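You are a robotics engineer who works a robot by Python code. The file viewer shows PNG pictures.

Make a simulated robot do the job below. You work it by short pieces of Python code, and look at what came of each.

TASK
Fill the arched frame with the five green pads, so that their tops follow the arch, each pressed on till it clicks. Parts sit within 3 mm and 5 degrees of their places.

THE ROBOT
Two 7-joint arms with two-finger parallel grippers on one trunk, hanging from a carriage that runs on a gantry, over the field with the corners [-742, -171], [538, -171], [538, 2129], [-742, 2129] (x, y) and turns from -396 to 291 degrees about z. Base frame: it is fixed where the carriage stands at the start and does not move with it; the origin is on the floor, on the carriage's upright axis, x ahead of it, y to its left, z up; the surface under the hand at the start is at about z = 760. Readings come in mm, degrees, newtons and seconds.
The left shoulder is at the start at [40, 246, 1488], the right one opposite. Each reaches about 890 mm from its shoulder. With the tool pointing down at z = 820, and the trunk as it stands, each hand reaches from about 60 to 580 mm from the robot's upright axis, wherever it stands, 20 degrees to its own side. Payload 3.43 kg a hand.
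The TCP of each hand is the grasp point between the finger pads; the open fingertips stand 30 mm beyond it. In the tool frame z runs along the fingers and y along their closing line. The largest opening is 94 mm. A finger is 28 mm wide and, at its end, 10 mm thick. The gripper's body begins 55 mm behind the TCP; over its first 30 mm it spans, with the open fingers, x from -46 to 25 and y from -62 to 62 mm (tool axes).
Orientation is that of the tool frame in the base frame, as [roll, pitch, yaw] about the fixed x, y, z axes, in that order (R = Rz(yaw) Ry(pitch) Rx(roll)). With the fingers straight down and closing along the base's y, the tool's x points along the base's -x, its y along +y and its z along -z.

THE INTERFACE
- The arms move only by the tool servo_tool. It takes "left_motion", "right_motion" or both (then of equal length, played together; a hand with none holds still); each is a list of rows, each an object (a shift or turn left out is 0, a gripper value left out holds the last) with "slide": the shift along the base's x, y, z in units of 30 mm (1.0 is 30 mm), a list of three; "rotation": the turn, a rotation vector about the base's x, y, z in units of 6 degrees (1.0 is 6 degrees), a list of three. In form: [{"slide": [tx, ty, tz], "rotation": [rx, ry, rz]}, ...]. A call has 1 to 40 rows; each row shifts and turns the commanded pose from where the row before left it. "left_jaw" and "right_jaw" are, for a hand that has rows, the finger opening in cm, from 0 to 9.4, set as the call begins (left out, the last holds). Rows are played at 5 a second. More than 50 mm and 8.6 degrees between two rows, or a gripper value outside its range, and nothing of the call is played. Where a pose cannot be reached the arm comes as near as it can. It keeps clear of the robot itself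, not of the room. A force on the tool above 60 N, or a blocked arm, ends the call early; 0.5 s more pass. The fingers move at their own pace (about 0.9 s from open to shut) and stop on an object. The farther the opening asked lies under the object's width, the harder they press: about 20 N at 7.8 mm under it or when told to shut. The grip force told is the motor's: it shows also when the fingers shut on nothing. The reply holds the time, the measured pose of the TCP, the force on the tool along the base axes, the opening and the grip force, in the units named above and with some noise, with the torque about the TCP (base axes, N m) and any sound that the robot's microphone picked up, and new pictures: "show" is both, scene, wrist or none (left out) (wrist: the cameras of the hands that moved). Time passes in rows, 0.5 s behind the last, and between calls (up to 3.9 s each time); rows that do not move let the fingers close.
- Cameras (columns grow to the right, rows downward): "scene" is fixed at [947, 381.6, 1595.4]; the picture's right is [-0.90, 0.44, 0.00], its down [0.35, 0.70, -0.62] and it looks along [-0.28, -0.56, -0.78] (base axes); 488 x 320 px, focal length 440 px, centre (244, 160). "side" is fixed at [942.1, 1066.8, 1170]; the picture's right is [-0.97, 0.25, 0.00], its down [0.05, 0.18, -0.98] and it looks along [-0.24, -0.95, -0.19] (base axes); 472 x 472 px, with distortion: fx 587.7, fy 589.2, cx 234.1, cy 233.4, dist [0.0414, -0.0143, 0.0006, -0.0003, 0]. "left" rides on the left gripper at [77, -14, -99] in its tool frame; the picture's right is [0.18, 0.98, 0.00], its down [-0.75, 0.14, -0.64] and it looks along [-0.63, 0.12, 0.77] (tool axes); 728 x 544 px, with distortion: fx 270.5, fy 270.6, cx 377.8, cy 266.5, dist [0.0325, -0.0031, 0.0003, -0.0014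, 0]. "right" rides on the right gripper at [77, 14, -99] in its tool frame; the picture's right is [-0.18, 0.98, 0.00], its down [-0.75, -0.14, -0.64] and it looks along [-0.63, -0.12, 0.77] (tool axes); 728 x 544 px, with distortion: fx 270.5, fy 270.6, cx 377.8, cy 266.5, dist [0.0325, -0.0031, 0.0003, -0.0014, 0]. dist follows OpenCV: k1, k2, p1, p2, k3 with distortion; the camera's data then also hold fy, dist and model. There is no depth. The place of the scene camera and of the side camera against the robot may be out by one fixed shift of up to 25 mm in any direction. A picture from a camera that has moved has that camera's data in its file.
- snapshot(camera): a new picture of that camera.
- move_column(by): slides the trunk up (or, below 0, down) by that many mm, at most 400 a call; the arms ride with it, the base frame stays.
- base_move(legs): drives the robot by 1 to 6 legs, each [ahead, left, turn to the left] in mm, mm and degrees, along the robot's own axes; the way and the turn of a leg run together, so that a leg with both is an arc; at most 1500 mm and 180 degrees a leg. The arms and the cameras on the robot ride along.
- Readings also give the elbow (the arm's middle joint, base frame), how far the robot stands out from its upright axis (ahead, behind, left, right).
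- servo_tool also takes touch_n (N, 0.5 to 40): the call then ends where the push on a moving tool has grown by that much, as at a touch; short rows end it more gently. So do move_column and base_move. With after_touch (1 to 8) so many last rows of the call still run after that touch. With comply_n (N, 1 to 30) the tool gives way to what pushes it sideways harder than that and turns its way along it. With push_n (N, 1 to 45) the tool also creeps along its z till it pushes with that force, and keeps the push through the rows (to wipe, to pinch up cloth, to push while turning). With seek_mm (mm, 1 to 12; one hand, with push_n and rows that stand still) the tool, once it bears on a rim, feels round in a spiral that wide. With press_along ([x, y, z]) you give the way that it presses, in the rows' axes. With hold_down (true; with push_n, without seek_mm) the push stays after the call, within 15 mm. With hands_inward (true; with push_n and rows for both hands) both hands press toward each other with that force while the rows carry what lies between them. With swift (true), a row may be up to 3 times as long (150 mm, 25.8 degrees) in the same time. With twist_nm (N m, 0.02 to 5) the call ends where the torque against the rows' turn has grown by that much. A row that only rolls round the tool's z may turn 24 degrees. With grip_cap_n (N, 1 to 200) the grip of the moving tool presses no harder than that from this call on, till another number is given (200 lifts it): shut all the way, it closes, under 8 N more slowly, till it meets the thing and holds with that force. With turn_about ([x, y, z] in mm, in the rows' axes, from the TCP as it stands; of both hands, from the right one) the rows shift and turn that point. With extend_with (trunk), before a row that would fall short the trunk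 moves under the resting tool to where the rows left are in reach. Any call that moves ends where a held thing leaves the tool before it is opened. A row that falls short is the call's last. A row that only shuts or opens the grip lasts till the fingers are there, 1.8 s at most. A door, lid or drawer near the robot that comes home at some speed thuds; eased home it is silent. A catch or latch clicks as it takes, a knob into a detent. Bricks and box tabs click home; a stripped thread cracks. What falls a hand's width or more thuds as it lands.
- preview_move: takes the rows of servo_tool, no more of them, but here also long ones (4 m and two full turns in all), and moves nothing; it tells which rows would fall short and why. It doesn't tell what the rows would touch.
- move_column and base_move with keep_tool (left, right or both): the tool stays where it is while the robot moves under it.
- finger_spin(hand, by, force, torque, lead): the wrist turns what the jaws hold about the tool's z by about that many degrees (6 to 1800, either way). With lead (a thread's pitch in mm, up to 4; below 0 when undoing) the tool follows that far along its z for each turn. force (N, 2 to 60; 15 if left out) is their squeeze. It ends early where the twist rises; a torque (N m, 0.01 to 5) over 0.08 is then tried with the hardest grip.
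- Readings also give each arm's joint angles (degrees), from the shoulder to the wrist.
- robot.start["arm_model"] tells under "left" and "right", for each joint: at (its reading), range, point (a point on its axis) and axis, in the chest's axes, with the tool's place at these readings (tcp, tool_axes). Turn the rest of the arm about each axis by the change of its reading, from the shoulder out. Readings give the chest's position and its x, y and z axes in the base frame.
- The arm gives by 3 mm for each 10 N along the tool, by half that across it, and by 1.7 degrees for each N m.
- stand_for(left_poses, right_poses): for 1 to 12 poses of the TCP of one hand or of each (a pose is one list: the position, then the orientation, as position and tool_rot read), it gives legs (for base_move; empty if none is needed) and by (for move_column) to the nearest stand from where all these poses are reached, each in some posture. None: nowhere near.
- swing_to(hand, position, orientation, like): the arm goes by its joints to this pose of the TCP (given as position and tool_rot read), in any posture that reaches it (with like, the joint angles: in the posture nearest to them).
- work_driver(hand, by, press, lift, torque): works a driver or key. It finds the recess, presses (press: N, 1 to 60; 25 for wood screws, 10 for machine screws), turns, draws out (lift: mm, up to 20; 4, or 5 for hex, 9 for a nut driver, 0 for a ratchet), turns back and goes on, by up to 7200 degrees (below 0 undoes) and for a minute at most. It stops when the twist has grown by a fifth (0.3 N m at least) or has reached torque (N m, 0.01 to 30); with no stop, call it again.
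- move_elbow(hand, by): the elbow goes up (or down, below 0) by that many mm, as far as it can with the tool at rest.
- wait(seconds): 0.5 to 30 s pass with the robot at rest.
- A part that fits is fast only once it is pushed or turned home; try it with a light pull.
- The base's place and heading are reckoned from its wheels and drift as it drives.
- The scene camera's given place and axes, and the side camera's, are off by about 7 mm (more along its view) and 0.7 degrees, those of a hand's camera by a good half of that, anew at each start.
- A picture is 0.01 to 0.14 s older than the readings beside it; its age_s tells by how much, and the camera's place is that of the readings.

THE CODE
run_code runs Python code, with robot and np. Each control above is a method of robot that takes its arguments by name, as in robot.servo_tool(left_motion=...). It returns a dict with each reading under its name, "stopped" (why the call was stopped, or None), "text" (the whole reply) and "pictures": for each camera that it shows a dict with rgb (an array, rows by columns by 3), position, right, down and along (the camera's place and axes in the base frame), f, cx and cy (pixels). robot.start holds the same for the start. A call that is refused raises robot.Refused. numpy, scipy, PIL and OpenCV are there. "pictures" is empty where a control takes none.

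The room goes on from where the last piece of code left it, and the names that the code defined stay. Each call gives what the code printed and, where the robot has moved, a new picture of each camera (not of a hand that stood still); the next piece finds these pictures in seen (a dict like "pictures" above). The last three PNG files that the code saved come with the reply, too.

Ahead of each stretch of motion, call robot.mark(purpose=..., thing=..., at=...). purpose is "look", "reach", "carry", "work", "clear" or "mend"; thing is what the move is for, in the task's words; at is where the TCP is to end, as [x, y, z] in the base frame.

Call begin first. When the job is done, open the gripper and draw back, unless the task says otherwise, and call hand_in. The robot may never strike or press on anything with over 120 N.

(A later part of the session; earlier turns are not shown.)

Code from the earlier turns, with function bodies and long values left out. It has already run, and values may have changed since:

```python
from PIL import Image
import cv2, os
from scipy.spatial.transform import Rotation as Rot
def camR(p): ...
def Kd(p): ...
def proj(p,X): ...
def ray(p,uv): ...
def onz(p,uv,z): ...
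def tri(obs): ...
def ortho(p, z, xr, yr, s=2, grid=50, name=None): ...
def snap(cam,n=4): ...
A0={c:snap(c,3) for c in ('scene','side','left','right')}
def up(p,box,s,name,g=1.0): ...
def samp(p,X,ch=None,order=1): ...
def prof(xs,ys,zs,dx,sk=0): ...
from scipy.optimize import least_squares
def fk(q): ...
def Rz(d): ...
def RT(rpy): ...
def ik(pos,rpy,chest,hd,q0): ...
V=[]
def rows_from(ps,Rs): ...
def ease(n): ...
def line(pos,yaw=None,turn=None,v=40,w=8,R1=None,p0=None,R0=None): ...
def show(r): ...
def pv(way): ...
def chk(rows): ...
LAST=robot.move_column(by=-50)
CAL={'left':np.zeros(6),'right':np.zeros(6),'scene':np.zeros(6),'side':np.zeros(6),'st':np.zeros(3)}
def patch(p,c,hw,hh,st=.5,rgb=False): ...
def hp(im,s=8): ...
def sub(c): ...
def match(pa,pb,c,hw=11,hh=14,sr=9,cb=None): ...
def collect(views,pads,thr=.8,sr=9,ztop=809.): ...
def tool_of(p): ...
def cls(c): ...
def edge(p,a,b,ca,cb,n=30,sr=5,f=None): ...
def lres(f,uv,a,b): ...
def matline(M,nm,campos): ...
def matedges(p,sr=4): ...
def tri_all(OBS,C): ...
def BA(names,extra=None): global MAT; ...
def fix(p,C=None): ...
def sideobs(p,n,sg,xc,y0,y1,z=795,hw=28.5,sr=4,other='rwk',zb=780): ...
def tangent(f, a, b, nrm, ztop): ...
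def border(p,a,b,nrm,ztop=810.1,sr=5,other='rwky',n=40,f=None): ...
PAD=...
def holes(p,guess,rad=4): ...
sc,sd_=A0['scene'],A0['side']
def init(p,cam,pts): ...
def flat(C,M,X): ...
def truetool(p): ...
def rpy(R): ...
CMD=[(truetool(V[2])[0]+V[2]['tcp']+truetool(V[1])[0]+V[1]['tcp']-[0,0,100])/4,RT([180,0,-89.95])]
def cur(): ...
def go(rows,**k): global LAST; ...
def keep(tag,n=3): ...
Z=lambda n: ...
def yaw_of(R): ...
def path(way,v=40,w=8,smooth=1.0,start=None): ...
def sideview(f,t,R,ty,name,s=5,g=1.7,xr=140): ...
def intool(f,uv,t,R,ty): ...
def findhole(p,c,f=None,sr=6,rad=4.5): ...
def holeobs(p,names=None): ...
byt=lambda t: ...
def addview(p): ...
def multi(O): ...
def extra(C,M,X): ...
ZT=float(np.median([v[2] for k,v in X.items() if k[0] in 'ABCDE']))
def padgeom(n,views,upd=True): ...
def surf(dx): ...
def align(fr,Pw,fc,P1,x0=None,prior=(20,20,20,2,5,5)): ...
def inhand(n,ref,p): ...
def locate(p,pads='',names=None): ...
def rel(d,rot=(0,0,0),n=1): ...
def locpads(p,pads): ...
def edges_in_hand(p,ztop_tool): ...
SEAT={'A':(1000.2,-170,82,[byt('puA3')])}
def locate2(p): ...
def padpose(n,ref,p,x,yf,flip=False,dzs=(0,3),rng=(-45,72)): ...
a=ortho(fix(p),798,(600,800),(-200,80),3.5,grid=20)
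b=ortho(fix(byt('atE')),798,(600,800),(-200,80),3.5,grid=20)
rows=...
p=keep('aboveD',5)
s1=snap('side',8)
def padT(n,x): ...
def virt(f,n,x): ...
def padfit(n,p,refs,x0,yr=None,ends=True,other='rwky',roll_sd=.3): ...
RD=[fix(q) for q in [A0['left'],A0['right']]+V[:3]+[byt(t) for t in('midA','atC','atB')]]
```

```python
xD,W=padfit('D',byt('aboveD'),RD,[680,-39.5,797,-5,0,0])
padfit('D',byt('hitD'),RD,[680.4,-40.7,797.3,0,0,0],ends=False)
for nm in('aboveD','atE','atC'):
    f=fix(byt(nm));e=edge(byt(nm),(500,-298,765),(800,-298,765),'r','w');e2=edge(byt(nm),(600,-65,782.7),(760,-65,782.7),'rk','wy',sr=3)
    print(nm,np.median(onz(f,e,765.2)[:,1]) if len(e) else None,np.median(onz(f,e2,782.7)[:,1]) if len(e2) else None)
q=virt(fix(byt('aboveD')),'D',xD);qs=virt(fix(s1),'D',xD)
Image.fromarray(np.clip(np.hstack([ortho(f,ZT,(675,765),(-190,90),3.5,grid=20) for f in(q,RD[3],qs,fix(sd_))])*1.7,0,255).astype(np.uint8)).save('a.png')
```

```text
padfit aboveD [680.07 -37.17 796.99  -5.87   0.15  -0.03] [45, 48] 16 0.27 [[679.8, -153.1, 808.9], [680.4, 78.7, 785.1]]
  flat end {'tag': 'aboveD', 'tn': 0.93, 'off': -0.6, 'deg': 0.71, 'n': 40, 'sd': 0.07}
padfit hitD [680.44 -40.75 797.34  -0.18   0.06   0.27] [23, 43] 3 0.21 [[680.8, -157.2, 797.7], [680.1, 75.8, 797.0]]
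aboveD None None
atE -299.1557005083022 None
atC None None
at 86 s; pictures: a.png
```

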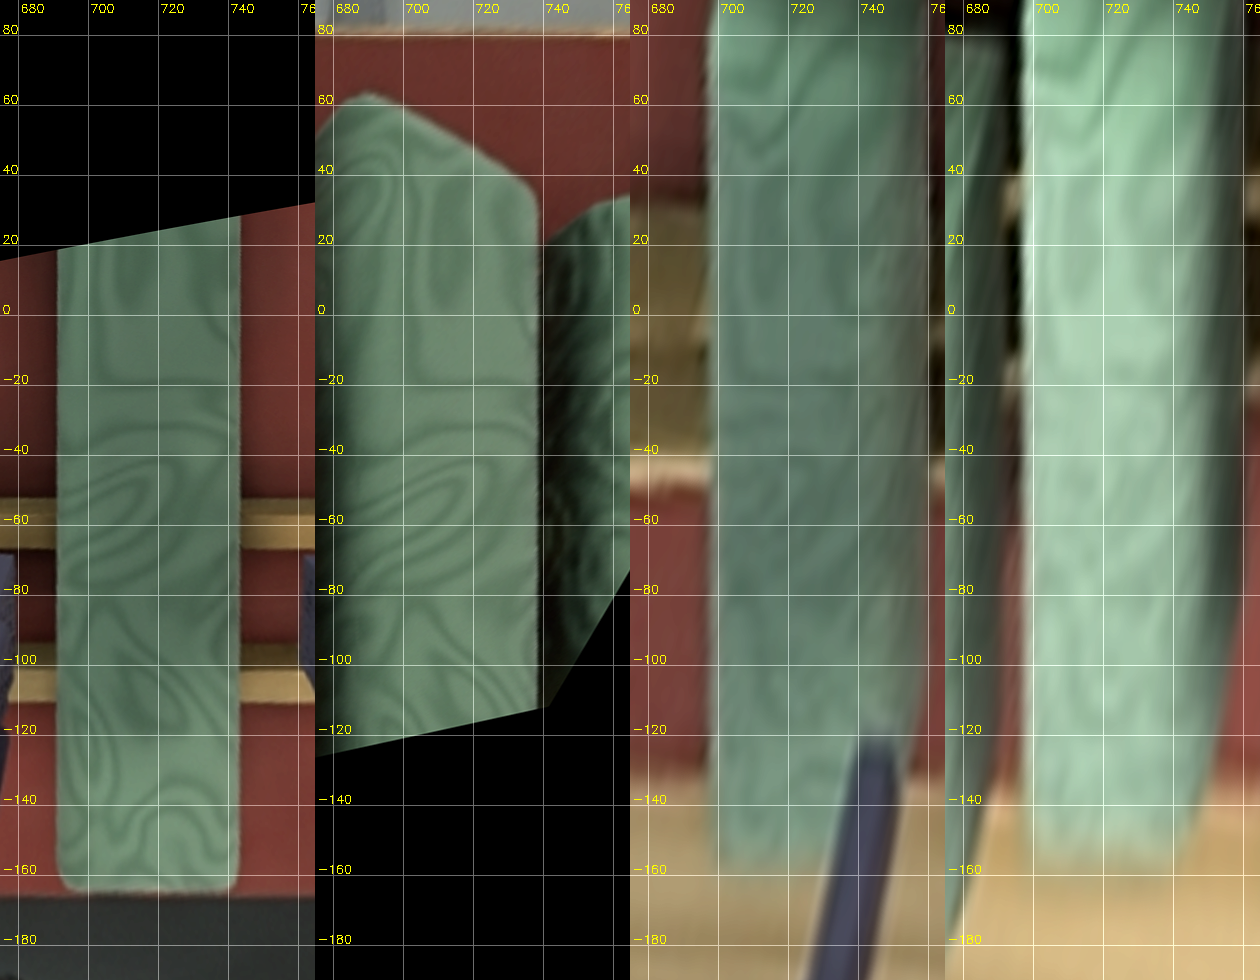

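```python
c,M=padT('D',xD);t0,R0=tool_of(byt('aboveD'))
Rt=M@RT([180,0,89.88]);tt=xD[:3]+M@[0,.2,31.6]
off=CMD[0]-t0;print(tt,rpy(Rt),off)
Rt=Rot.from_rotvec(np.radians([xD[3],0,0])).as_matrix()@RT([180,0,90])
pre=tt+off+M@[0,0,20];fin=tt+off
rows=line(pre,R1=Rt,v=10,w=3)+line(fin,R1=Rt,v=6,p0=pre,R0=Rt)
if chk(rows):
    robot.mark(purpose="reach",thing="fifth green pad",at=[float(v) for v in tt.round()])
    go(rows,touch_n=5);p=keep('atD')
    RD2=[virt(fix(byt('aboveD')),'D',xD)]
    x1,W=padfit('D',p,RD2,xD,ends=False);t,R=truetool(p);print(((W-t)@R).round(1))
```

```text
[680.14984624 -33.73655696 828.40353412] [-179.87    5.87   89.85] [-0.85252399 -3.5418704  -1.01711149]
time: 88.1; left_position: [681.0, -37.5, 826.9]; left_tool_rot: [-179.8, 6.0, 90.0]; left_ft_force: [-0.8, 0.1, 0.4]; left_moment: [0.02, -0.01, -0.01]; left_opening: 68.1; left_gripper_force: 0.1; left_joint angles: [-17.6, 6.9, -19.7, 99.2, 6.6, -74.7, 15.2]; left joints allow a turn about the tool's z of: [340.0, -80.0] | stopped: None
  cmd [679.3 -37.3 827.4] [180.     5.87  90.  ] read-cmd [ 1.7 -0.2 -0.5]
  cam-tool [679.2 -35.8 828.1] [-179.74    6.02   90.02] cam-cmd [-0.1  1.4  0.7]
padfit atD [679.13 -38.49 796.7   -5.8    0.21   0.07] [41, 42] 11 0.71 [[679.0, -154.4, 808.5], [679.2, 77.4, 784.9]]
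[[-115.8   -0.    31.9]
 [ 117.2    0.2   31.1]]
at 88 s; pictures: scene, left, side
```

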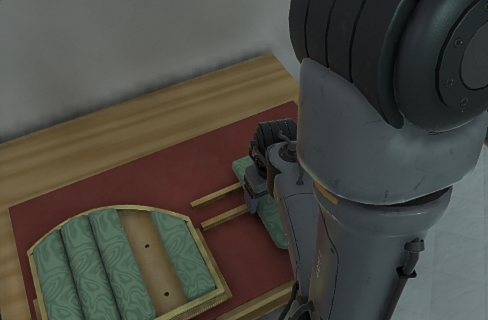

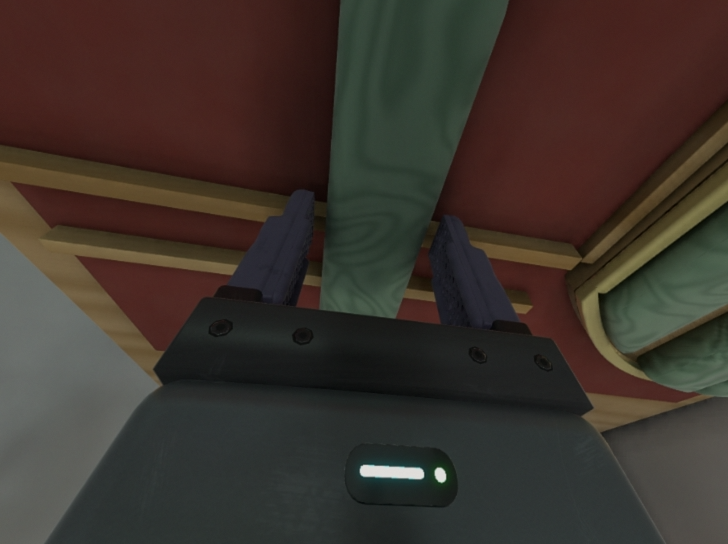

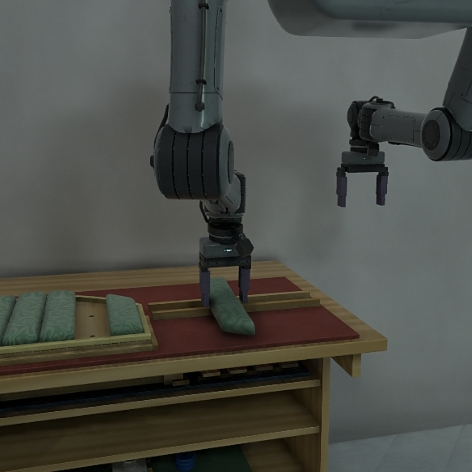

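```python
go(Z(2),left_jaw=0);p=keep('gripD')
RD3=RD2+[virt(fix(byt('atD')),'D',x1)]
x2,W=padfit('D',p,RD3,x1,ends=False);t,R=truetool(p);qd=(W-t)@R;print(qd.round(1))
assert LAST['left_opening']>53.5
a,Ra=cur();ty=82.3+qd[0,0]-.9
R_l=RT([180,0,90])
rows=path([(a[0],a[1],897,90.),(941.0,ty,897,270.),(941.0,ty,861,270.)],v=28,w=7,smooth=.5,start=(a,R_l))+rel([0,0,-5])+rel([0,0,-2])
ps=[a];Rs=[R_l]
for q in rows:ps.append(ps[-1]+30*np.array(q['slide']));Rs.append(Rot.from_rotvec(np.radians(6*np.array(q['rotation']))).as_matrix()@Rs[-1])
res=Rot.from_matrix(R_l.T@Ra).as_rotvec()
Rs=[Ri@Rot.from_rotvec(res*max(0,1-i/3)).as_matrix() for i,Ri in enumerate(Rs)]
rows=rows_from(ps,Rs);print(len(rows),[(q.round().tolist(),round(yaw_of(Ri),1)) for q,Ri in list(zip(ps,Rs))[-8:]])
if chk(rows):
    robot.mark(purpose="carry",thing="fifth green pad, to the last gap in the arched frame",at=[942,ty,843])
    go(rows);p=keep('hovD');t,R=locate2(p);print((t+qd@R.T).round(1))
```

```text
time: 89.2; left_position: [680.9, -37.6, 826.9]; left_tool_rot: [-179.8, 6.0, 90.0]; left_ft_force: [1.2, 0.5, -1.2]; left_mean force: [0.24, 0.0, 0.34]; left_moment: [0.0, 0.02, 0.02]; left_opening: 54.6; left_gripper_force: 20.0; left_joint angles: [-17.6, 6.9, -19.8, 99.2, 6.7, -74.6, 15.2]; left joints allow a turn about the tool's z of: [340.0, -80.0] | stopped: None
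  cmd [679.3 -37.3 827.4] [180.     5.87  90.  ] read-cmd [ 1.6 -0.3 -0.5]
  cam-tool [679.2 -35.9 828.1] [-179.75    6.05   90.03] cam-cmd [-0.1  1.4  0.7]
padfit gripD [678.88 -38.39 797.18  -5.82   0.4   -0.01] [26, 35] 12 1.07 [[678.7, -154.3, 809.0], [679.1, 77.5, 785.4]]
[[-115.7   -0.5   31.5]
 [ 117.3    0.1   30.6]]
33 [([908.0, -35.0, 897.0], np.float64(-112.4)), ([918.0, -35.0, 897.0], np.float64(-105.6)), ([928.0, -34.0, 897.0], np.float64(-98.8)), ([938.0, -34.0, 893.0], np.float64(-91.9)), ([941.0, -34.0, 872.0], np.float64(-90.0)), ([941.0, -34.0, 861.0], np.float64(-90.0)), ([941.0, -34.0, 856.0], np.float64(-90.0)), ([941.0, -34.0, 854.0], np.float64(-90.0))]
time: 96.1; left_position: [941.5, -32.7, 852.1]; left_tool_rot: [-179.8, 0.1, -90.4]; left_ft_force: [0.4, -0.7, -1.2]; left_moment: [-0.03, 0.02, -0.04]; left_opening: 54.6; left_gripper_force: 20.0; left_joint angles: [-1.1, -7.7, 27.6, 91.3, 63.3, -82.8, 89.4]; left joints allow a turn about the tool's z of: [360.0, -40.0] | stopped: None
  cmd [941.  -34.3 854. ] [180.   0. -90.] read-cmd [ 0.5  1.6 -1.9]
  cam-tool [939.6 -32.7 852.7] [-179.83    0.16  -90.41] cam-cmd [-1.4  1.6 -1.3]


located 0 7 [941.9 -34.1 853.3] [-179.83    0.14  -90.49] [ 2.09 -1.33  0.65 -0.02 -0.   -0.08] 0.49
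[[ 943.4   81.7  822.1]
 [ 940.9 -151.3  822.4]]
at 96 s; pictures: scene, left, side
```

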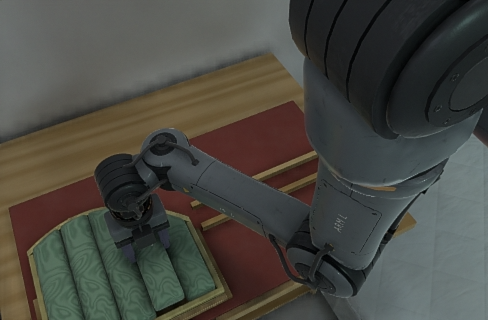

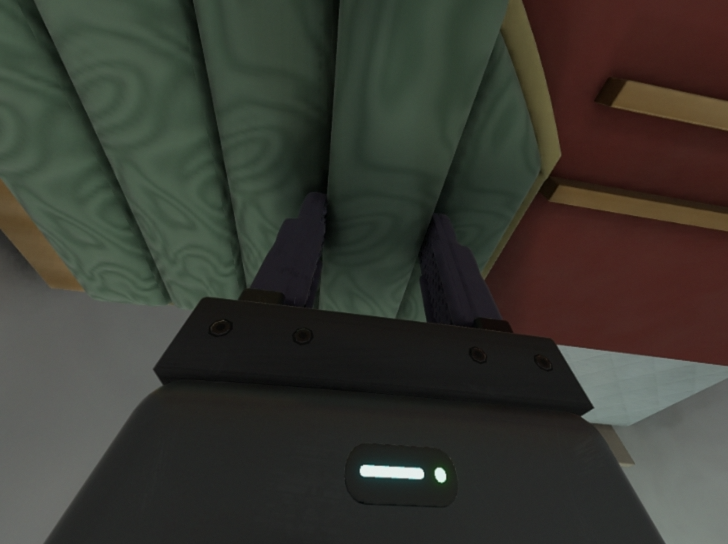

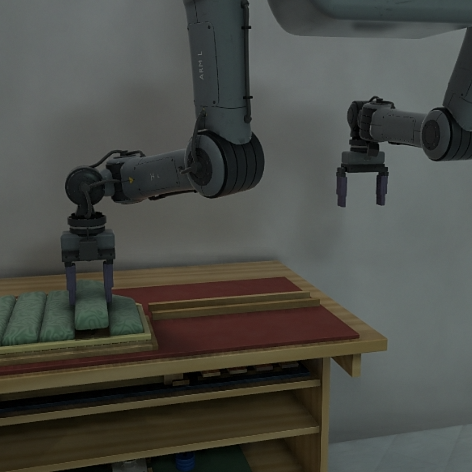

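```python
SEAT['A']=(1000.2,-170,82,[byt(t) for t in('puA3','hovC','puC','hovB','hovE','prE')])
SEAT['E']=(1058.3,-175,82,[byt('prE')])
SEAT['C']=(884.1,-100,82,[byt('puC'),byt('atE')])
t,R=locate2(p)
def carry(n,x,pa,pb):
    ta,Ra=truetool(pa);tb,Rb=truetool(pb);c,M=padT(n,x);M2=Rb@Ra.T@M;yw=yaw_of(M2)
    rv=np.degrees(Rot.from_matrix(Rz(-yw)@M2).as_rotvec());return np.r_[tb+Rb@Ra.T@(x[:3]-ta),rv[:2],yw]
def inhandD(p):
    x=carry('D',x1,byt('atD'),p);d=PAD['D']
    dx,dy=np.meshgrid(np.arange(-21,21.1,1.),np.arange(-50,75.1,1.));Pw=np.stack([d['x']+dx,-57+dy,ZT+surf(dx)],-1)
    xx,cc,T=align(RD3[1],Pw,virt(fix(p),'D',x),Pw);c,M=padT('D',x);k=-np.tan(np.radians(d['yaw']))
    W=(T([[d['x']+k*(y-c[1]),y,ZT-15] for y in(d['yf'],d['ys'])])-c)@M.T+x[:3];t,R=truetool(p)
    print('D',xx.round(2),round(cc,2),W.round(1).tolist(),((W-t)@R).round(1).tolist());return W
inhandD(byt('gripD'));edges_in_hand(byt('gripD'),16.3);W=inhandD(p)
s2=snap('scene',6)
g=lambda q,b:q['rgb'][b[1]:b[3],b[0]:b[2]].astype(np.float32).mean(2)
for b in[(190,290,235,319),(60,198,170,208)]:
    cc=cv2.matchTemplate(g(s2,(b[0]-3,b[1]-3,b[2]+3,min(320,b[3]+3))),g(sc,b),cv2.TM_CCOEFF_NORMED);print(sub(cc))
```

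```text
located 0 15 [941.3 -34.6 855.3] [179.8   -0.13 -90.46] [ 2.25 -1.44  2.96 -0.28  0.38 -0.06] 0.73
D [-0.16 -0.14 -0.06 -0.3  -0.13 -0.02] 0.93 [[678.9, -154.6, 809.2], [679.1, 77.1, 784.3]] [[-116.1, -0.2, 31.3], [116.9, 0.1, 31.7]]
edges [{'tag': 'gripD', 'tn': 0.1, 'off': 0.1, 'deg': -0.07, 'n': 40, 'sd': 0.03}, {'tag': 'gripD', 'tn': 0.32, 'off': 0.1, 'deg': 0.22, 'n': 40, 'sd': 0.02}]
  centre at tool x=50: 0.00  yaw -0.15  width 56.70  conv 0.15
D [-0.08 -0.08 -0.01 -0.32 -0.41 -0.11] 0.86 [[942.4, 81.3, 823.9], [939.8, -151.7, 824.0]] [[-116.0, -0.3, 31.2], [117.0, 0.4, 31.7]]
None
None
at 96 s; pictures: none, as the robot has not moved
```

```python
def seatpts(p):
    f=fix(p);out=[]
    for m,(x,y0,y1,refs) in SEAT.items():
        F=[fix(r) for r in refs]
        for y in np.arange(y0+28,y1-27,12.):
            c=np.array([x,y,ZT+.2])
            if hp(patch(f,c,13,16))[1].mean()<.995 or np.linalg.norm((c-f['position'])[:2])>1.5*(f['position'][2]-ZT):continue
            ob=[]
            for r in F:
                if np.linalg.norm((c-r['position'])[:2])>1.4*(r['position'][2]-ZT):continue
                q=match(f,r,c,sr=4)
                if q and q[1]>.8:ob.append((r['tag'],q[0].round(1).tolist(),((c-r['position'])[:2]/(r['position'][2]-ZT)).round(1).tolist()))
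            if ob:print(m,y,ob)
CAL['vhovD']=np.array([2.09,-1.33,.65,-.02,0,-.08]);seatpts(p)
a=ortho(fix(sc),795,(800,1000),(-130,130),3,grid=20);b=ortho(fix(dict(s2,cam='scene')),795,(800,1000),(-130,130),3,grid=20)
Image.fromarray(np.hstack([a,b])).save('a.png')
Image.fromarray(np.clip(np.hstack([ortho(fix(q),794,(830,900),(-130,-30),7,grid=10) for q in(p,byt('hovA'),byt('atE'))])*1.6,0,255).astype(np.uint8)).save('b.png')
```

```text
A -94.0 [('hovB', [0.3, -0.3], [-0.8, -1.0]), ('prE', [0.1, -0.4], [-0.3, -1.0])]
A -82.0 [('hovB', [0.1, -0.2], [-0.8, -0.9]), ('prE', [0.1, -0.3], [-0.3, -0.9])]
A -70.0 [('puA3', [-0.1, -0.1], [0.1, -0.9]), ('hovB', [-0.1, -0.2], [-0.8, -0.8]), ('prE', [-0.1, -0.2], [-0.3, -0.8])]
A -58.0 [('puA3', [0.2, 0.2], [0.1, -0.8]), ('hovC', [0.1, 0.4], [1.0, -0.9]), ('hovB', [0.0, 0.1], [-0.8, -0.7]), ('prE', [-0.1, -0.0], [-0.3, -0.7])]
A -46.0 [('puA3', [0.5, 0.4], [0.1, -0.7]), ('hovC', [-0.4, -0.0], [1.0, -0.8]), ('hovB', [-0.0, -0.1], [-0.8, -0.7]), ('prE', [-0.2, -0.2], [-0.3, -0.6])]
C -72.0 [('atE', [-2.6, 0.3], [0.9, -0.5])]
C -60.0 [('atE', [-1.6, 0.3], [0.9, -0.4])]
B -12.0 [('puB', [0.0, -0.1], [0.1, -0.5])]
B 0.0 [('puB', [0.1, -0.1], [0.1, -0.4])]
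B 12.0 [('puB', [0.1, -0.1], [0.1, -0.2])]
B 24.0 [('puB', [-0.2, 0.1], [0.1, -0.1])]
E -15.0 [('prE', [-0.0, -0.0], [0.1, -0.4])]
E -3.0 [('prE', [-0.1, -0.3], [0.1, -0.3])]
E 9.0 [('prE', [-0.4, -0.1], [0.1, -0.2])]
E 21.0 [('prE', [-0.5, -0.1], [0.1, -0.1])]
at 96 s; pictures: a.png, b.png
```

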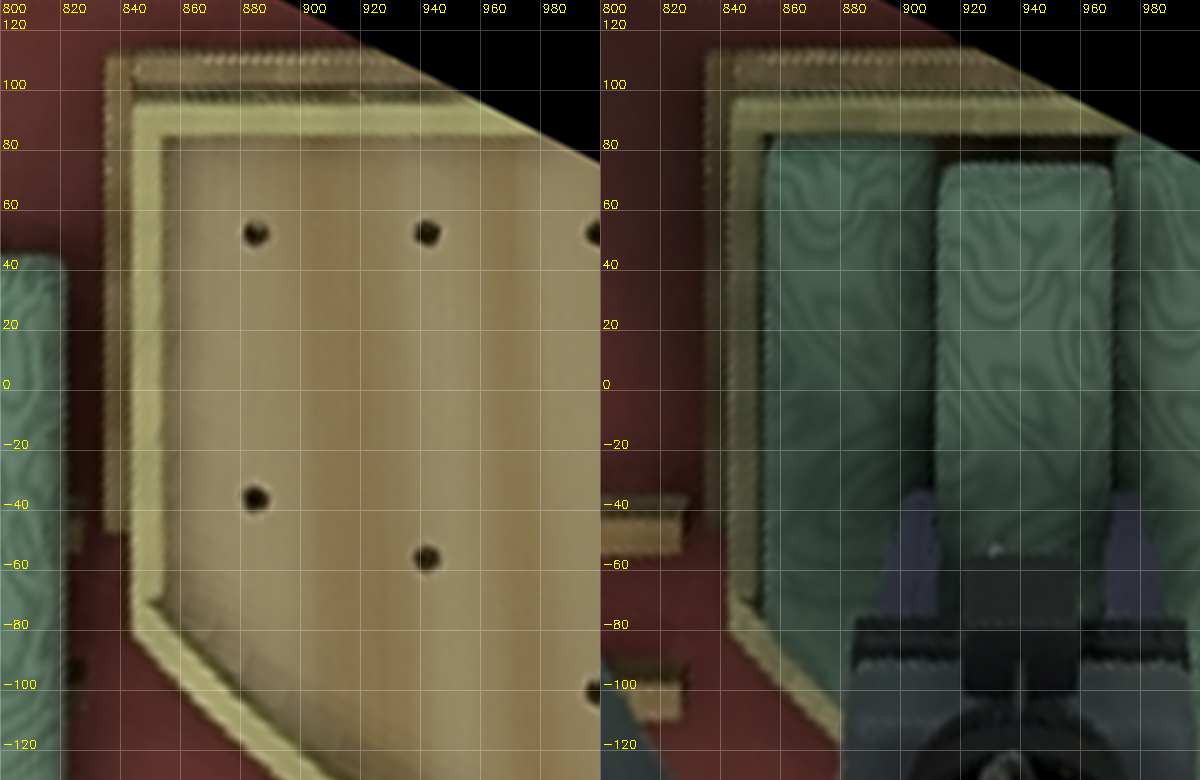

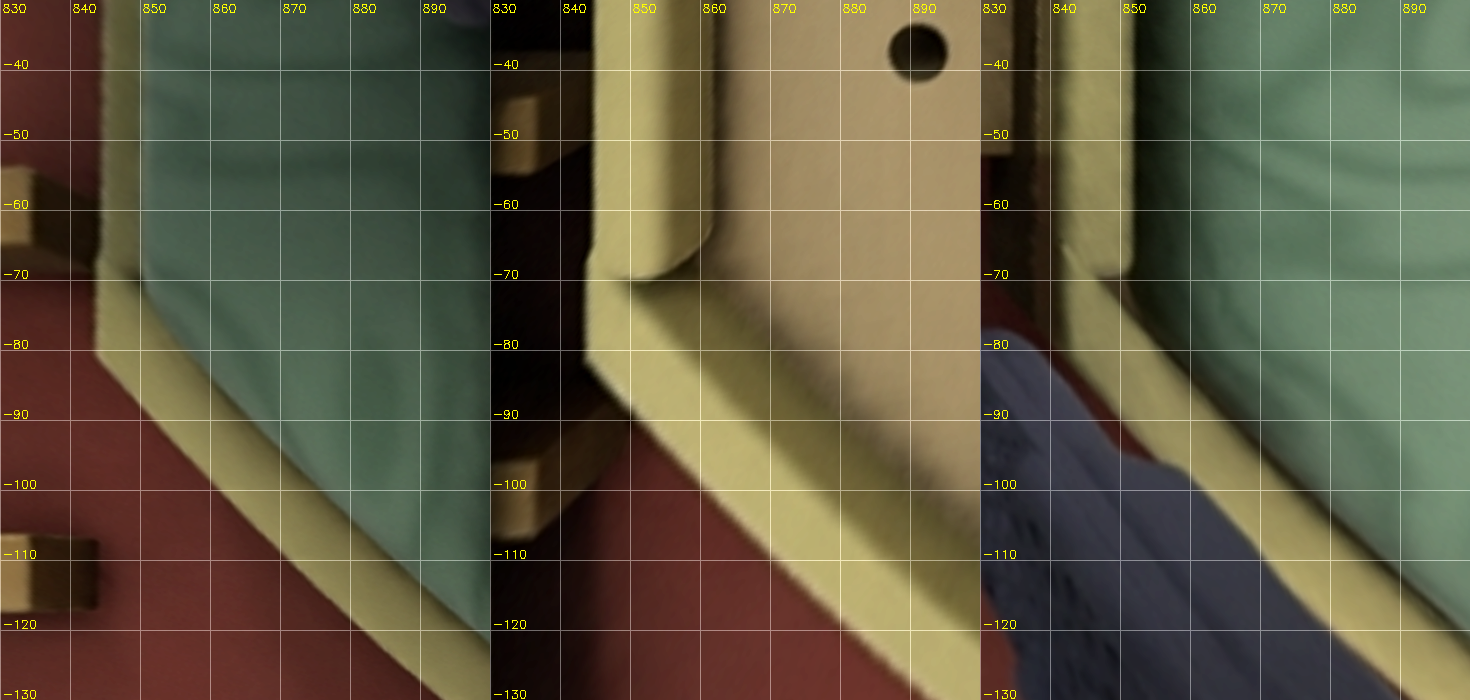

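```python
SEAT['C']=(884.1,-100,82,[byt('puC'),byt('hovD')])
go(rel([.1,.4,-3],[0,0,.55])+rel([0,0,-6.5],n=4),touch_n=2.5)
p=keep('setD');t,R=locate2(p);W=inhandD(p)
```

```text
time: 97.5; left_position: [941.3, -33.8, 844.5]; left_tool_rot: [-179.8, 0.2, -89.7]; left_ft_force: [-0.5, 0.0, -1.5]; left_moment: [0.0, -0.01, 0.02]; left_opening: 54.6; left_gripper_force: 20.1; left_joint angles: [0.4, -9.5, 30.6, 89.7, 61.1, -80.2, 89.4]; left joints allow a turn about the tool's z of: [360.0, -30.0] | stopped: None
  cmd [941.1 -33.9 844.5] [180.     0.   -89.45] read-cmd [ 0.2  0.1 -0. ]
  cam-tool [940.8 -33.3 844.6] [-179.79    0.15  -89.81] cam-cmd [-0.3  0.6  0.1]


located 0 12 [941.5 -35.1 844.4] [-179.76    0.13  -90.02] [ 0.35 -1.8  -0.11 -0.02 -0.03 -0.21] 0.75
D [-0.08 -0.15 -0.1  -0.36 -0.34 -0.12] 0.87 [[942.0, 81.1, 813.5], [941.2, -151.9, 812.3]] [[-116.1, -0.3, 31.2], [116.9, 0.4, 31.8]]
at 98 s; pictures: scene, left, side
```

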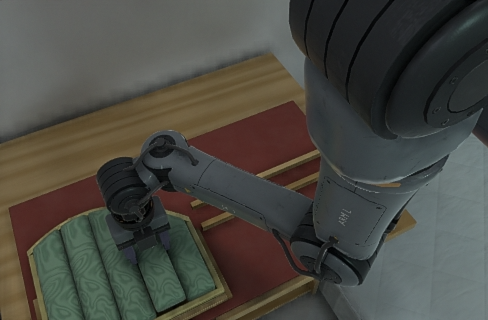

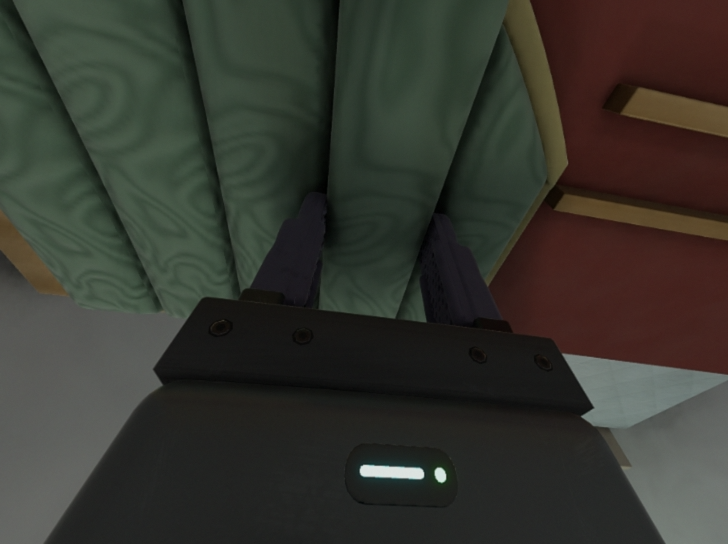

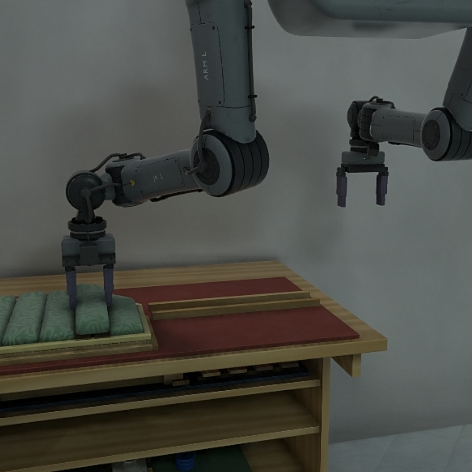

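```python
go(rel([.4,1.0,-1.2],[0,0,.05]))
p=keep('setD2');t,R=locate2(p);W=inhandD(p)
if abs(W[:,0].mean()-942.05)<.7 and abs(W[0,1]-82.2)<.6:
    robot.mark(purpose="clear",thing="fifth green pad",at=[942,-34,843])
    go(Z(2),left_jaw=6.1);p=keep('relD');t,R=locate2(p)
```

```text
time: 98.0; left_position: [940.7, -32.8, 843.3]; left_tool_rot: [-179.9, 0.2, -89.7]; left_ft_force: [-0.9, 0.5, -0.4]; left_moment: [-0.01, -0.02, 0.02]; left_opening: 54.6; left_gripper_force: 19.5; left_joint angles: [0.5, -9.8, 31.1, 89.7, 60.6, -79.9, 89.4]; left joints allow a turn about the tool's z of: [360.0, -30.0] | stopped: None
  cmd [941.5 -32.9 843.3] [-180.     0.   -89.4] read-cmd [-0.8  0.1 -0. ]
  cam-tool [940.7 -31.6 843. ] [-179.71    0.25  -89.84] cam-cmd [-0.8  1.3 -0.3]


located 0 11 [941.7 -33.9 843. ] [-179.74    0.21  -90.03] [ 0.8  -2.24  0.09 -0.04  0.03 -0.19] 0.85
D [-0.09 -0.17 -0.14 -0.36 -0.27 -0.12] 0.87 [[942.2, 82.3, 812.2], [941.4, -150.7, 810.7]] [[-116.1, -0.3, 31.3], [116.9, 0.4, 31.8]]
time: 99.4; left_position: [940.8, -32.8, 843.3]; left_tool_rot: [-179.8, 0.0, -89.9]; left_ft_force: [-0.6, 0.0, 0.0]; left_mean force: [0.39, -0.03, 0.13]; left_moment: [0.01, 0.02, -0.01]; left_opening: 60.6; left_gripper_force: 0.1; left_joint angles: [0.4, -9.8, 31.2, 89.7, 60.6, -79.9, 89.3]; left joints allow a turn about the tool's z of: [360.0, -30.0] | stopped: None
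  cmd [941.5 -32.9 843.3] [-180.     0.   -89.4] read-cmd [-0.7  0.1 -0. ]
  cam-tool [940.7 -31.5 843.1] [-179.72    0.24  -89.85] cam-cmd [-0.8  1.4 -0.2]


located 0 10 [941.6 -33.7 842.6] [-179.75    0.2   -90.06] [ 0.7  -2.16 -0.43 -0.04  0.02 -0.21] 0.89
at 99 s; pictures: scene, left, side
```

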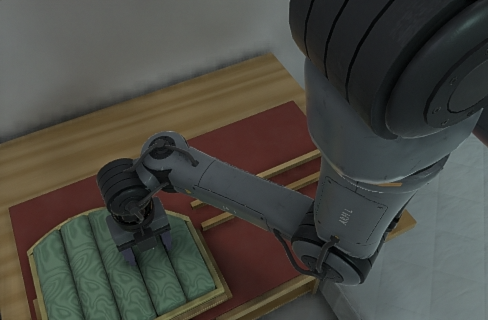

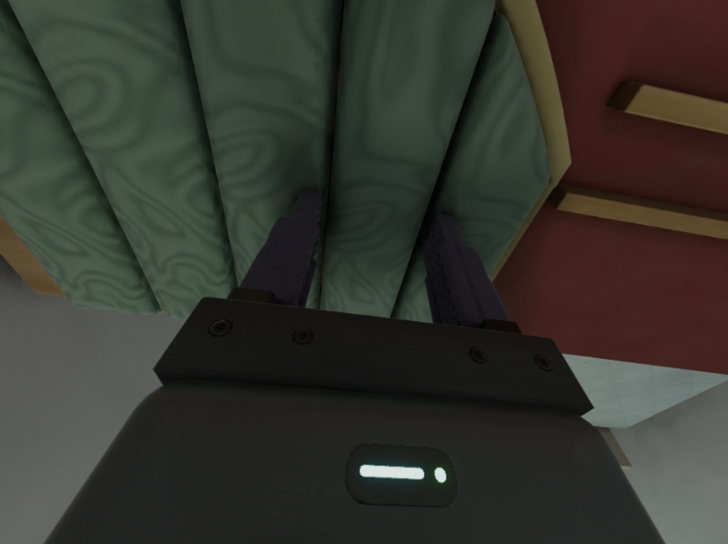

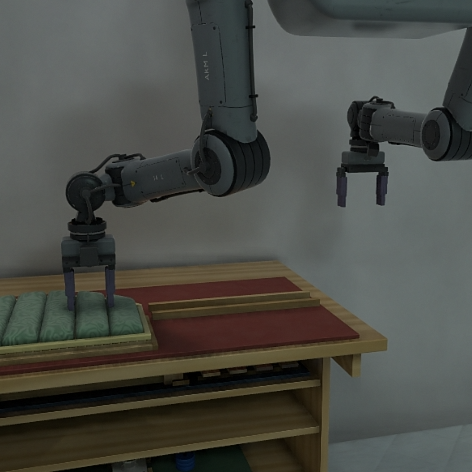

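```python
def seatedD(p,rng=(-50,75)):
    x=np.array([942.05,-34.2,799.,0,0,180.]);d=PAD['D']
    dx,dy=np.meshgrid(np.arange(-19,19.1,1.),np.arange(rng[0],rng[1]+.1,1.));Pw=np.stack([d['x']+dx,-57+dy,ZT+surf(dx)],-1)
    xx,cc,T=align(RD3[1],Pw,virt(fix(p),'D',x),Pw);c,M=padT('D',x)
    W=(T([[d['x'],y,ZT] for y in(d['yf'],-57+np.mean(rng),d['ys'])])-c)@M.T+x[:3];print(p['tag'],round(cc,2),W.round(1).tolist());return W,cc
W,cc=seatedD(p);seatedD(p,(0,50))
if cc>.8 and np.abs(W[:,2]-814).max()<2.5:
    robot.mark(purpose="work",thing="fifth green pad: press on till it clicks",at=[942,-10,842])
    go(rel([0,6,7])+rel([0,17,1]))
    go(Z(3)+rel([0,0,-16],n=8),left_jaw=1.4,touch_n=18)
    p=keep('prD');t,R=locate2(p);seatedD(p,(0,50))
```

```text
relD 0.88 [[942.7, 82.9, 814.8], [941.8, -45.9, 812.5], [941.1, -150.1, 810.7]]
relD 0.89 [[940.9, 83.6, 813.2], [941.7, -57.7, 810.6], [942.2, -149.4, 808.9]]
at 99 s; pictures: none, as the robot has not moved
```

```python
s3=snap('side',8);up(s3,(0,280,170,365),8,'a.png',1.7)
s4=snap('scene',6);up(s4,(20,190,240,320),6,'b.png',1.4)
```

```text
at 99 s; pictures: a.png, b.png
```

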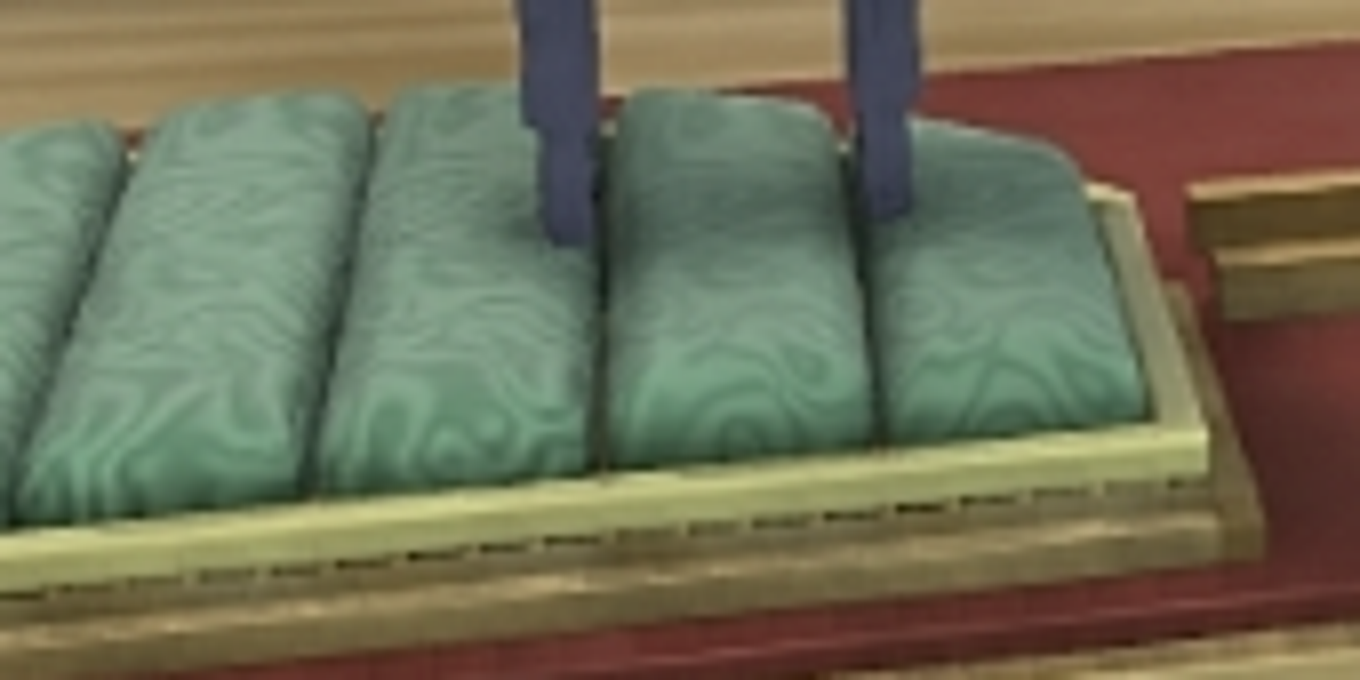

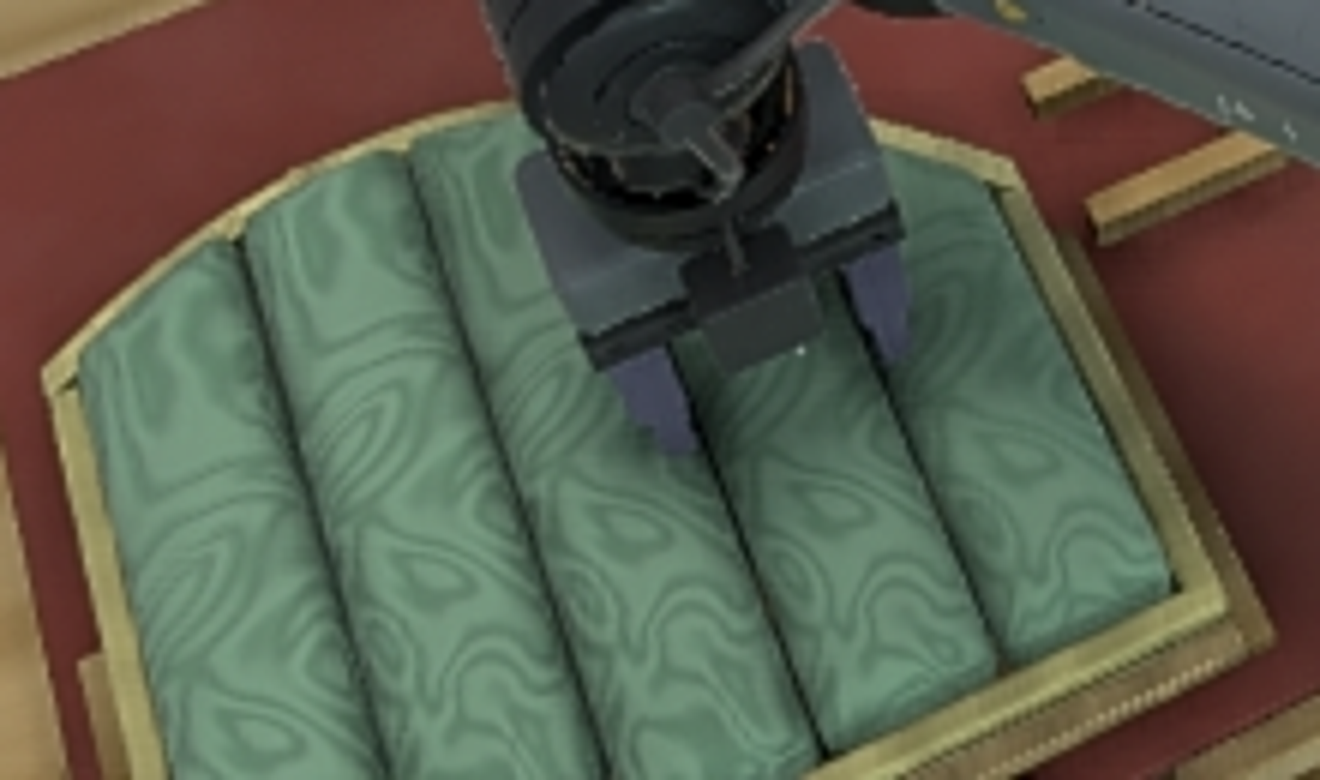

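```python
robot.mark(purpose="work",thing="fifth green pad: press on till it clicks",at=[942,-9,842])
go(rel([0,6,8])+rel([0,18,2]))
go(Z(3)+rel([0,0,-18],n=9),left_jaw=1.4,touch_n=18)
p=keep('prD');t,R=locate2(p);seatedD(p,(0,50))
s5=snap('side',8);up(s5,(0,280,170,365),8,'a.png',1.7)
```

```text
time: 100.3; left_position: [942.1, -7.8, 852.8]; left_tool_rot: [-179.8, 0.0, -89.9]; left_ft_force: [-0.5, 0.0, -0.2]; left_moment: [0.02, -0.04, 0.04]; left_opening: 60.7; left_gripper_force: 0.1; left_joint angles: [-3.8, -9.7, 29.8, 94.8, 63.0, -82.6, 87.6]; left joints allow a turn about the tool's z of: [360.0, -30.0] | stopped: None
  cmd [941.5  -8.9 853.3] [-180.     0.   -89.4] read-cmd [ 0.6  1.1 -0.5]
time: 103.8; left_position: [942.2, -8.2, 845.1]; left_tool_rot: [-179.7, 0.1, -89.4]; left_ft_force: [-0.3, 0.5, 1.6]; left_moment: [-0.02, 0.0, -0.02]; left_opening: 14.2; left_gripper_force: 0.0; left_joint angles: [-2.2, -11.4, 32.8, 93.3, 61.0, -80.2, 87.3]; left joints allow a turn about the tool's z of: [360.0, -10.0]; heard: snap; stopped in row 12 (left hand): the force on the tool changed by as much as was asked; the commanded pose now lies on the row's line, as far along as the tool got | stopped: stopped in row 12 (left hand): the force on the tool changed by as much as was asked; the commanded pose now lies on the row's line, as far along as the tool got
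  cmd [941.5  -8.9 835.3] [-180.     0.   -89.4] read-cmd [0.7 0.7 9.8]
  cam-tool [942.5  -7.6 844.9] [-179.79    0.19  -89.32] cam-cmd [ 0.3  0.6 -0.2]


located 0 23 [942.6  -9.1 844.7] [-179.87    0.11  -89.42] [ 0.05 -1.45 -0.07 -0.08  0.08 -0.1 ] 1.08
prD 0.76 [[936.7, 82.7, 811.3], [942.0, -58.5, 810.6], [945.4, -150.1, 810.2]]
at 104 s; pictures: scene, left, side, a.png
```

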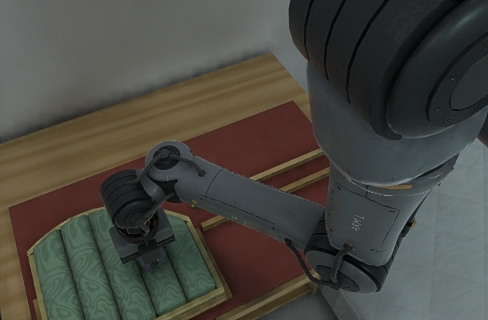

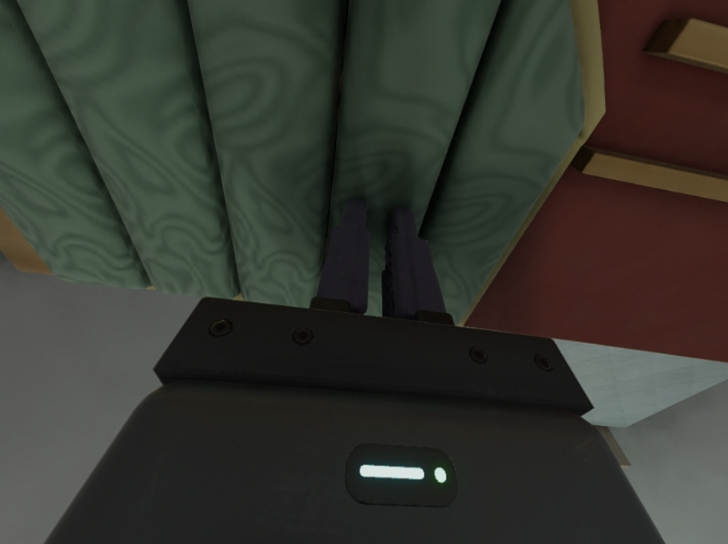

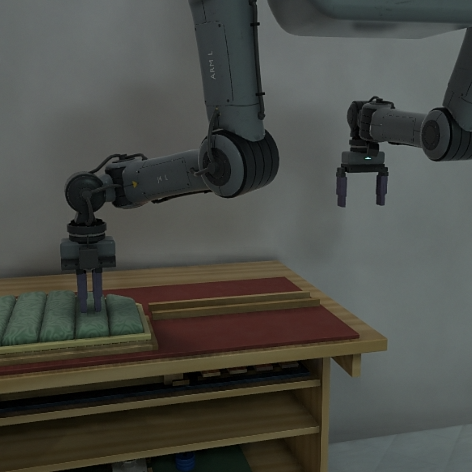

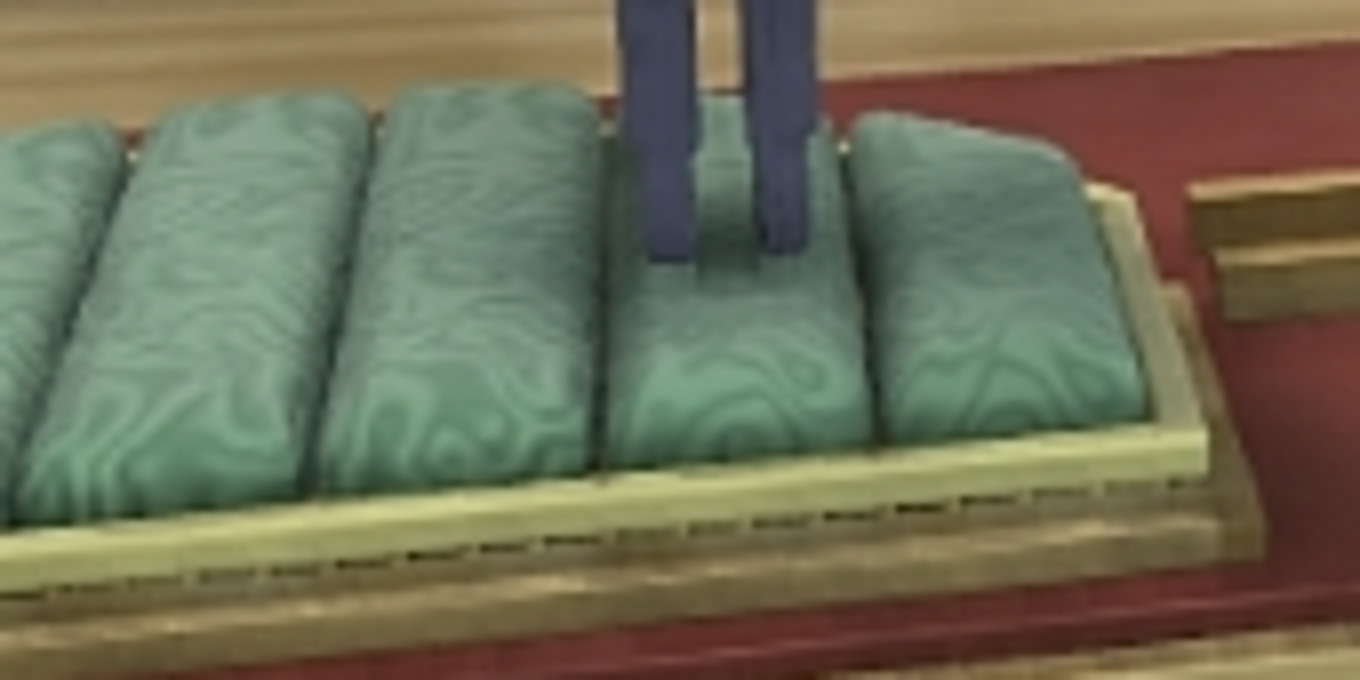

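```python
CMD[0]=np.array([941.5,-8.9,845.]);CMD[1]=RT([180,0,-89.4])
rows=path([(941.5,-8.9,900,-89.4),(810,-150,985,-95)],v=32,smooth=.6)
if chk(rows):
    robot.mark(purpose="clear",thing="the filled arched frame",at=[810,-150,985])
    go(rows,left_jaw=9.4);p=keep('end',5)
    s6=dict(snap('scene',8),cam='scene');s7=snap('side',8)
    Image.fromarray(np.clip(np.hstack([ortho(fix(q),800,(825,1175),(-215,115),2.2,grid=50) for q in(s6,p)])*1.4,0,255).astype(np.uint8)).save('a.png')
    up(s7,(0,280,170,365),8,'b.png',1.7)
    for n,x in[('C',884.1),('D',942.05),('A',1000.2),('E',1058.3),('B',1116.3)]:
        d=PAD[n];Ln=abs(d['ys']-d['yf']);xx=np.array([x,82.2-Ln/2,798.,0,0,(0 if d['s']>0 else 180)-.1-d['yaw']]);o=[]
        for y in np.arange(min(d['yf'],d['ys'])+35,max(d['yf'],d['ys'])-35,25.):
            m=match(fix(sc),virt(fix(s6),n,xx),np.array([d['x'],y,ZT]),sr=5)
            if m and m[1]>.8:o.append(m[0].round(1).tolist())
        print(n,o)
```

```text
time: 106.1; left_position: [809.3, -150.6, 984.7]; left_tool_rot: [-179.8, 0.2, -95.0]; left_ft_force: [0.3, -0.1, 0.6]; left_moment: [0.03, 0.03, 0.03]; left_opening: 93.8; left_gripper_force: 0.1; left_joint angles: [6.3, 18.0, -19.0, 101.8, 58.4, -112.3, 137.4]; left joints allow a turn about the tool's z of: [150.0, -40.0] | stopped: None
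  cmd [ 810. -150.  985.] [-180.    0.  -95.] read-cmd [-0.7 -0.6 -0.3]
  cam-tool [ 808.3 -149.4  984.9] [-179.76    0.14  -94.99] cam-cmd [-1.7  0.6 -0.1]
C []
D [[0.5, -1.3], [0.7, -1.1], [0.7, -1.1], [1.0, -1.1], [1.0, -1.3], [0.6, -1.3], [1.2, -1.4]]
A [[1.6, -1.7], [1.5, -1.7], [2.4, -2.2], [1.9, -1.8], [2.4, -1.4], [2.4, -1.8], [2.5, -1.8], [2.5, -1.8]]
E [[-1.6, 0.2], [-1.7, 0.5], [-1.5, 0.5], [-1.5, 0.4], [-1.3, 0.5], [-1.2, 0.5], [-1.0, 0.5], [-0.9, 0.5]]
B [[-0.8, 0.8], [-0.9, 0.4], [-1.3, 0.5], [-1.2, 0.5], [-1.1, 0.5], [-1.1, 0.5]]
at 106 s; pictures: scene, left, side, a.png, b.png
```

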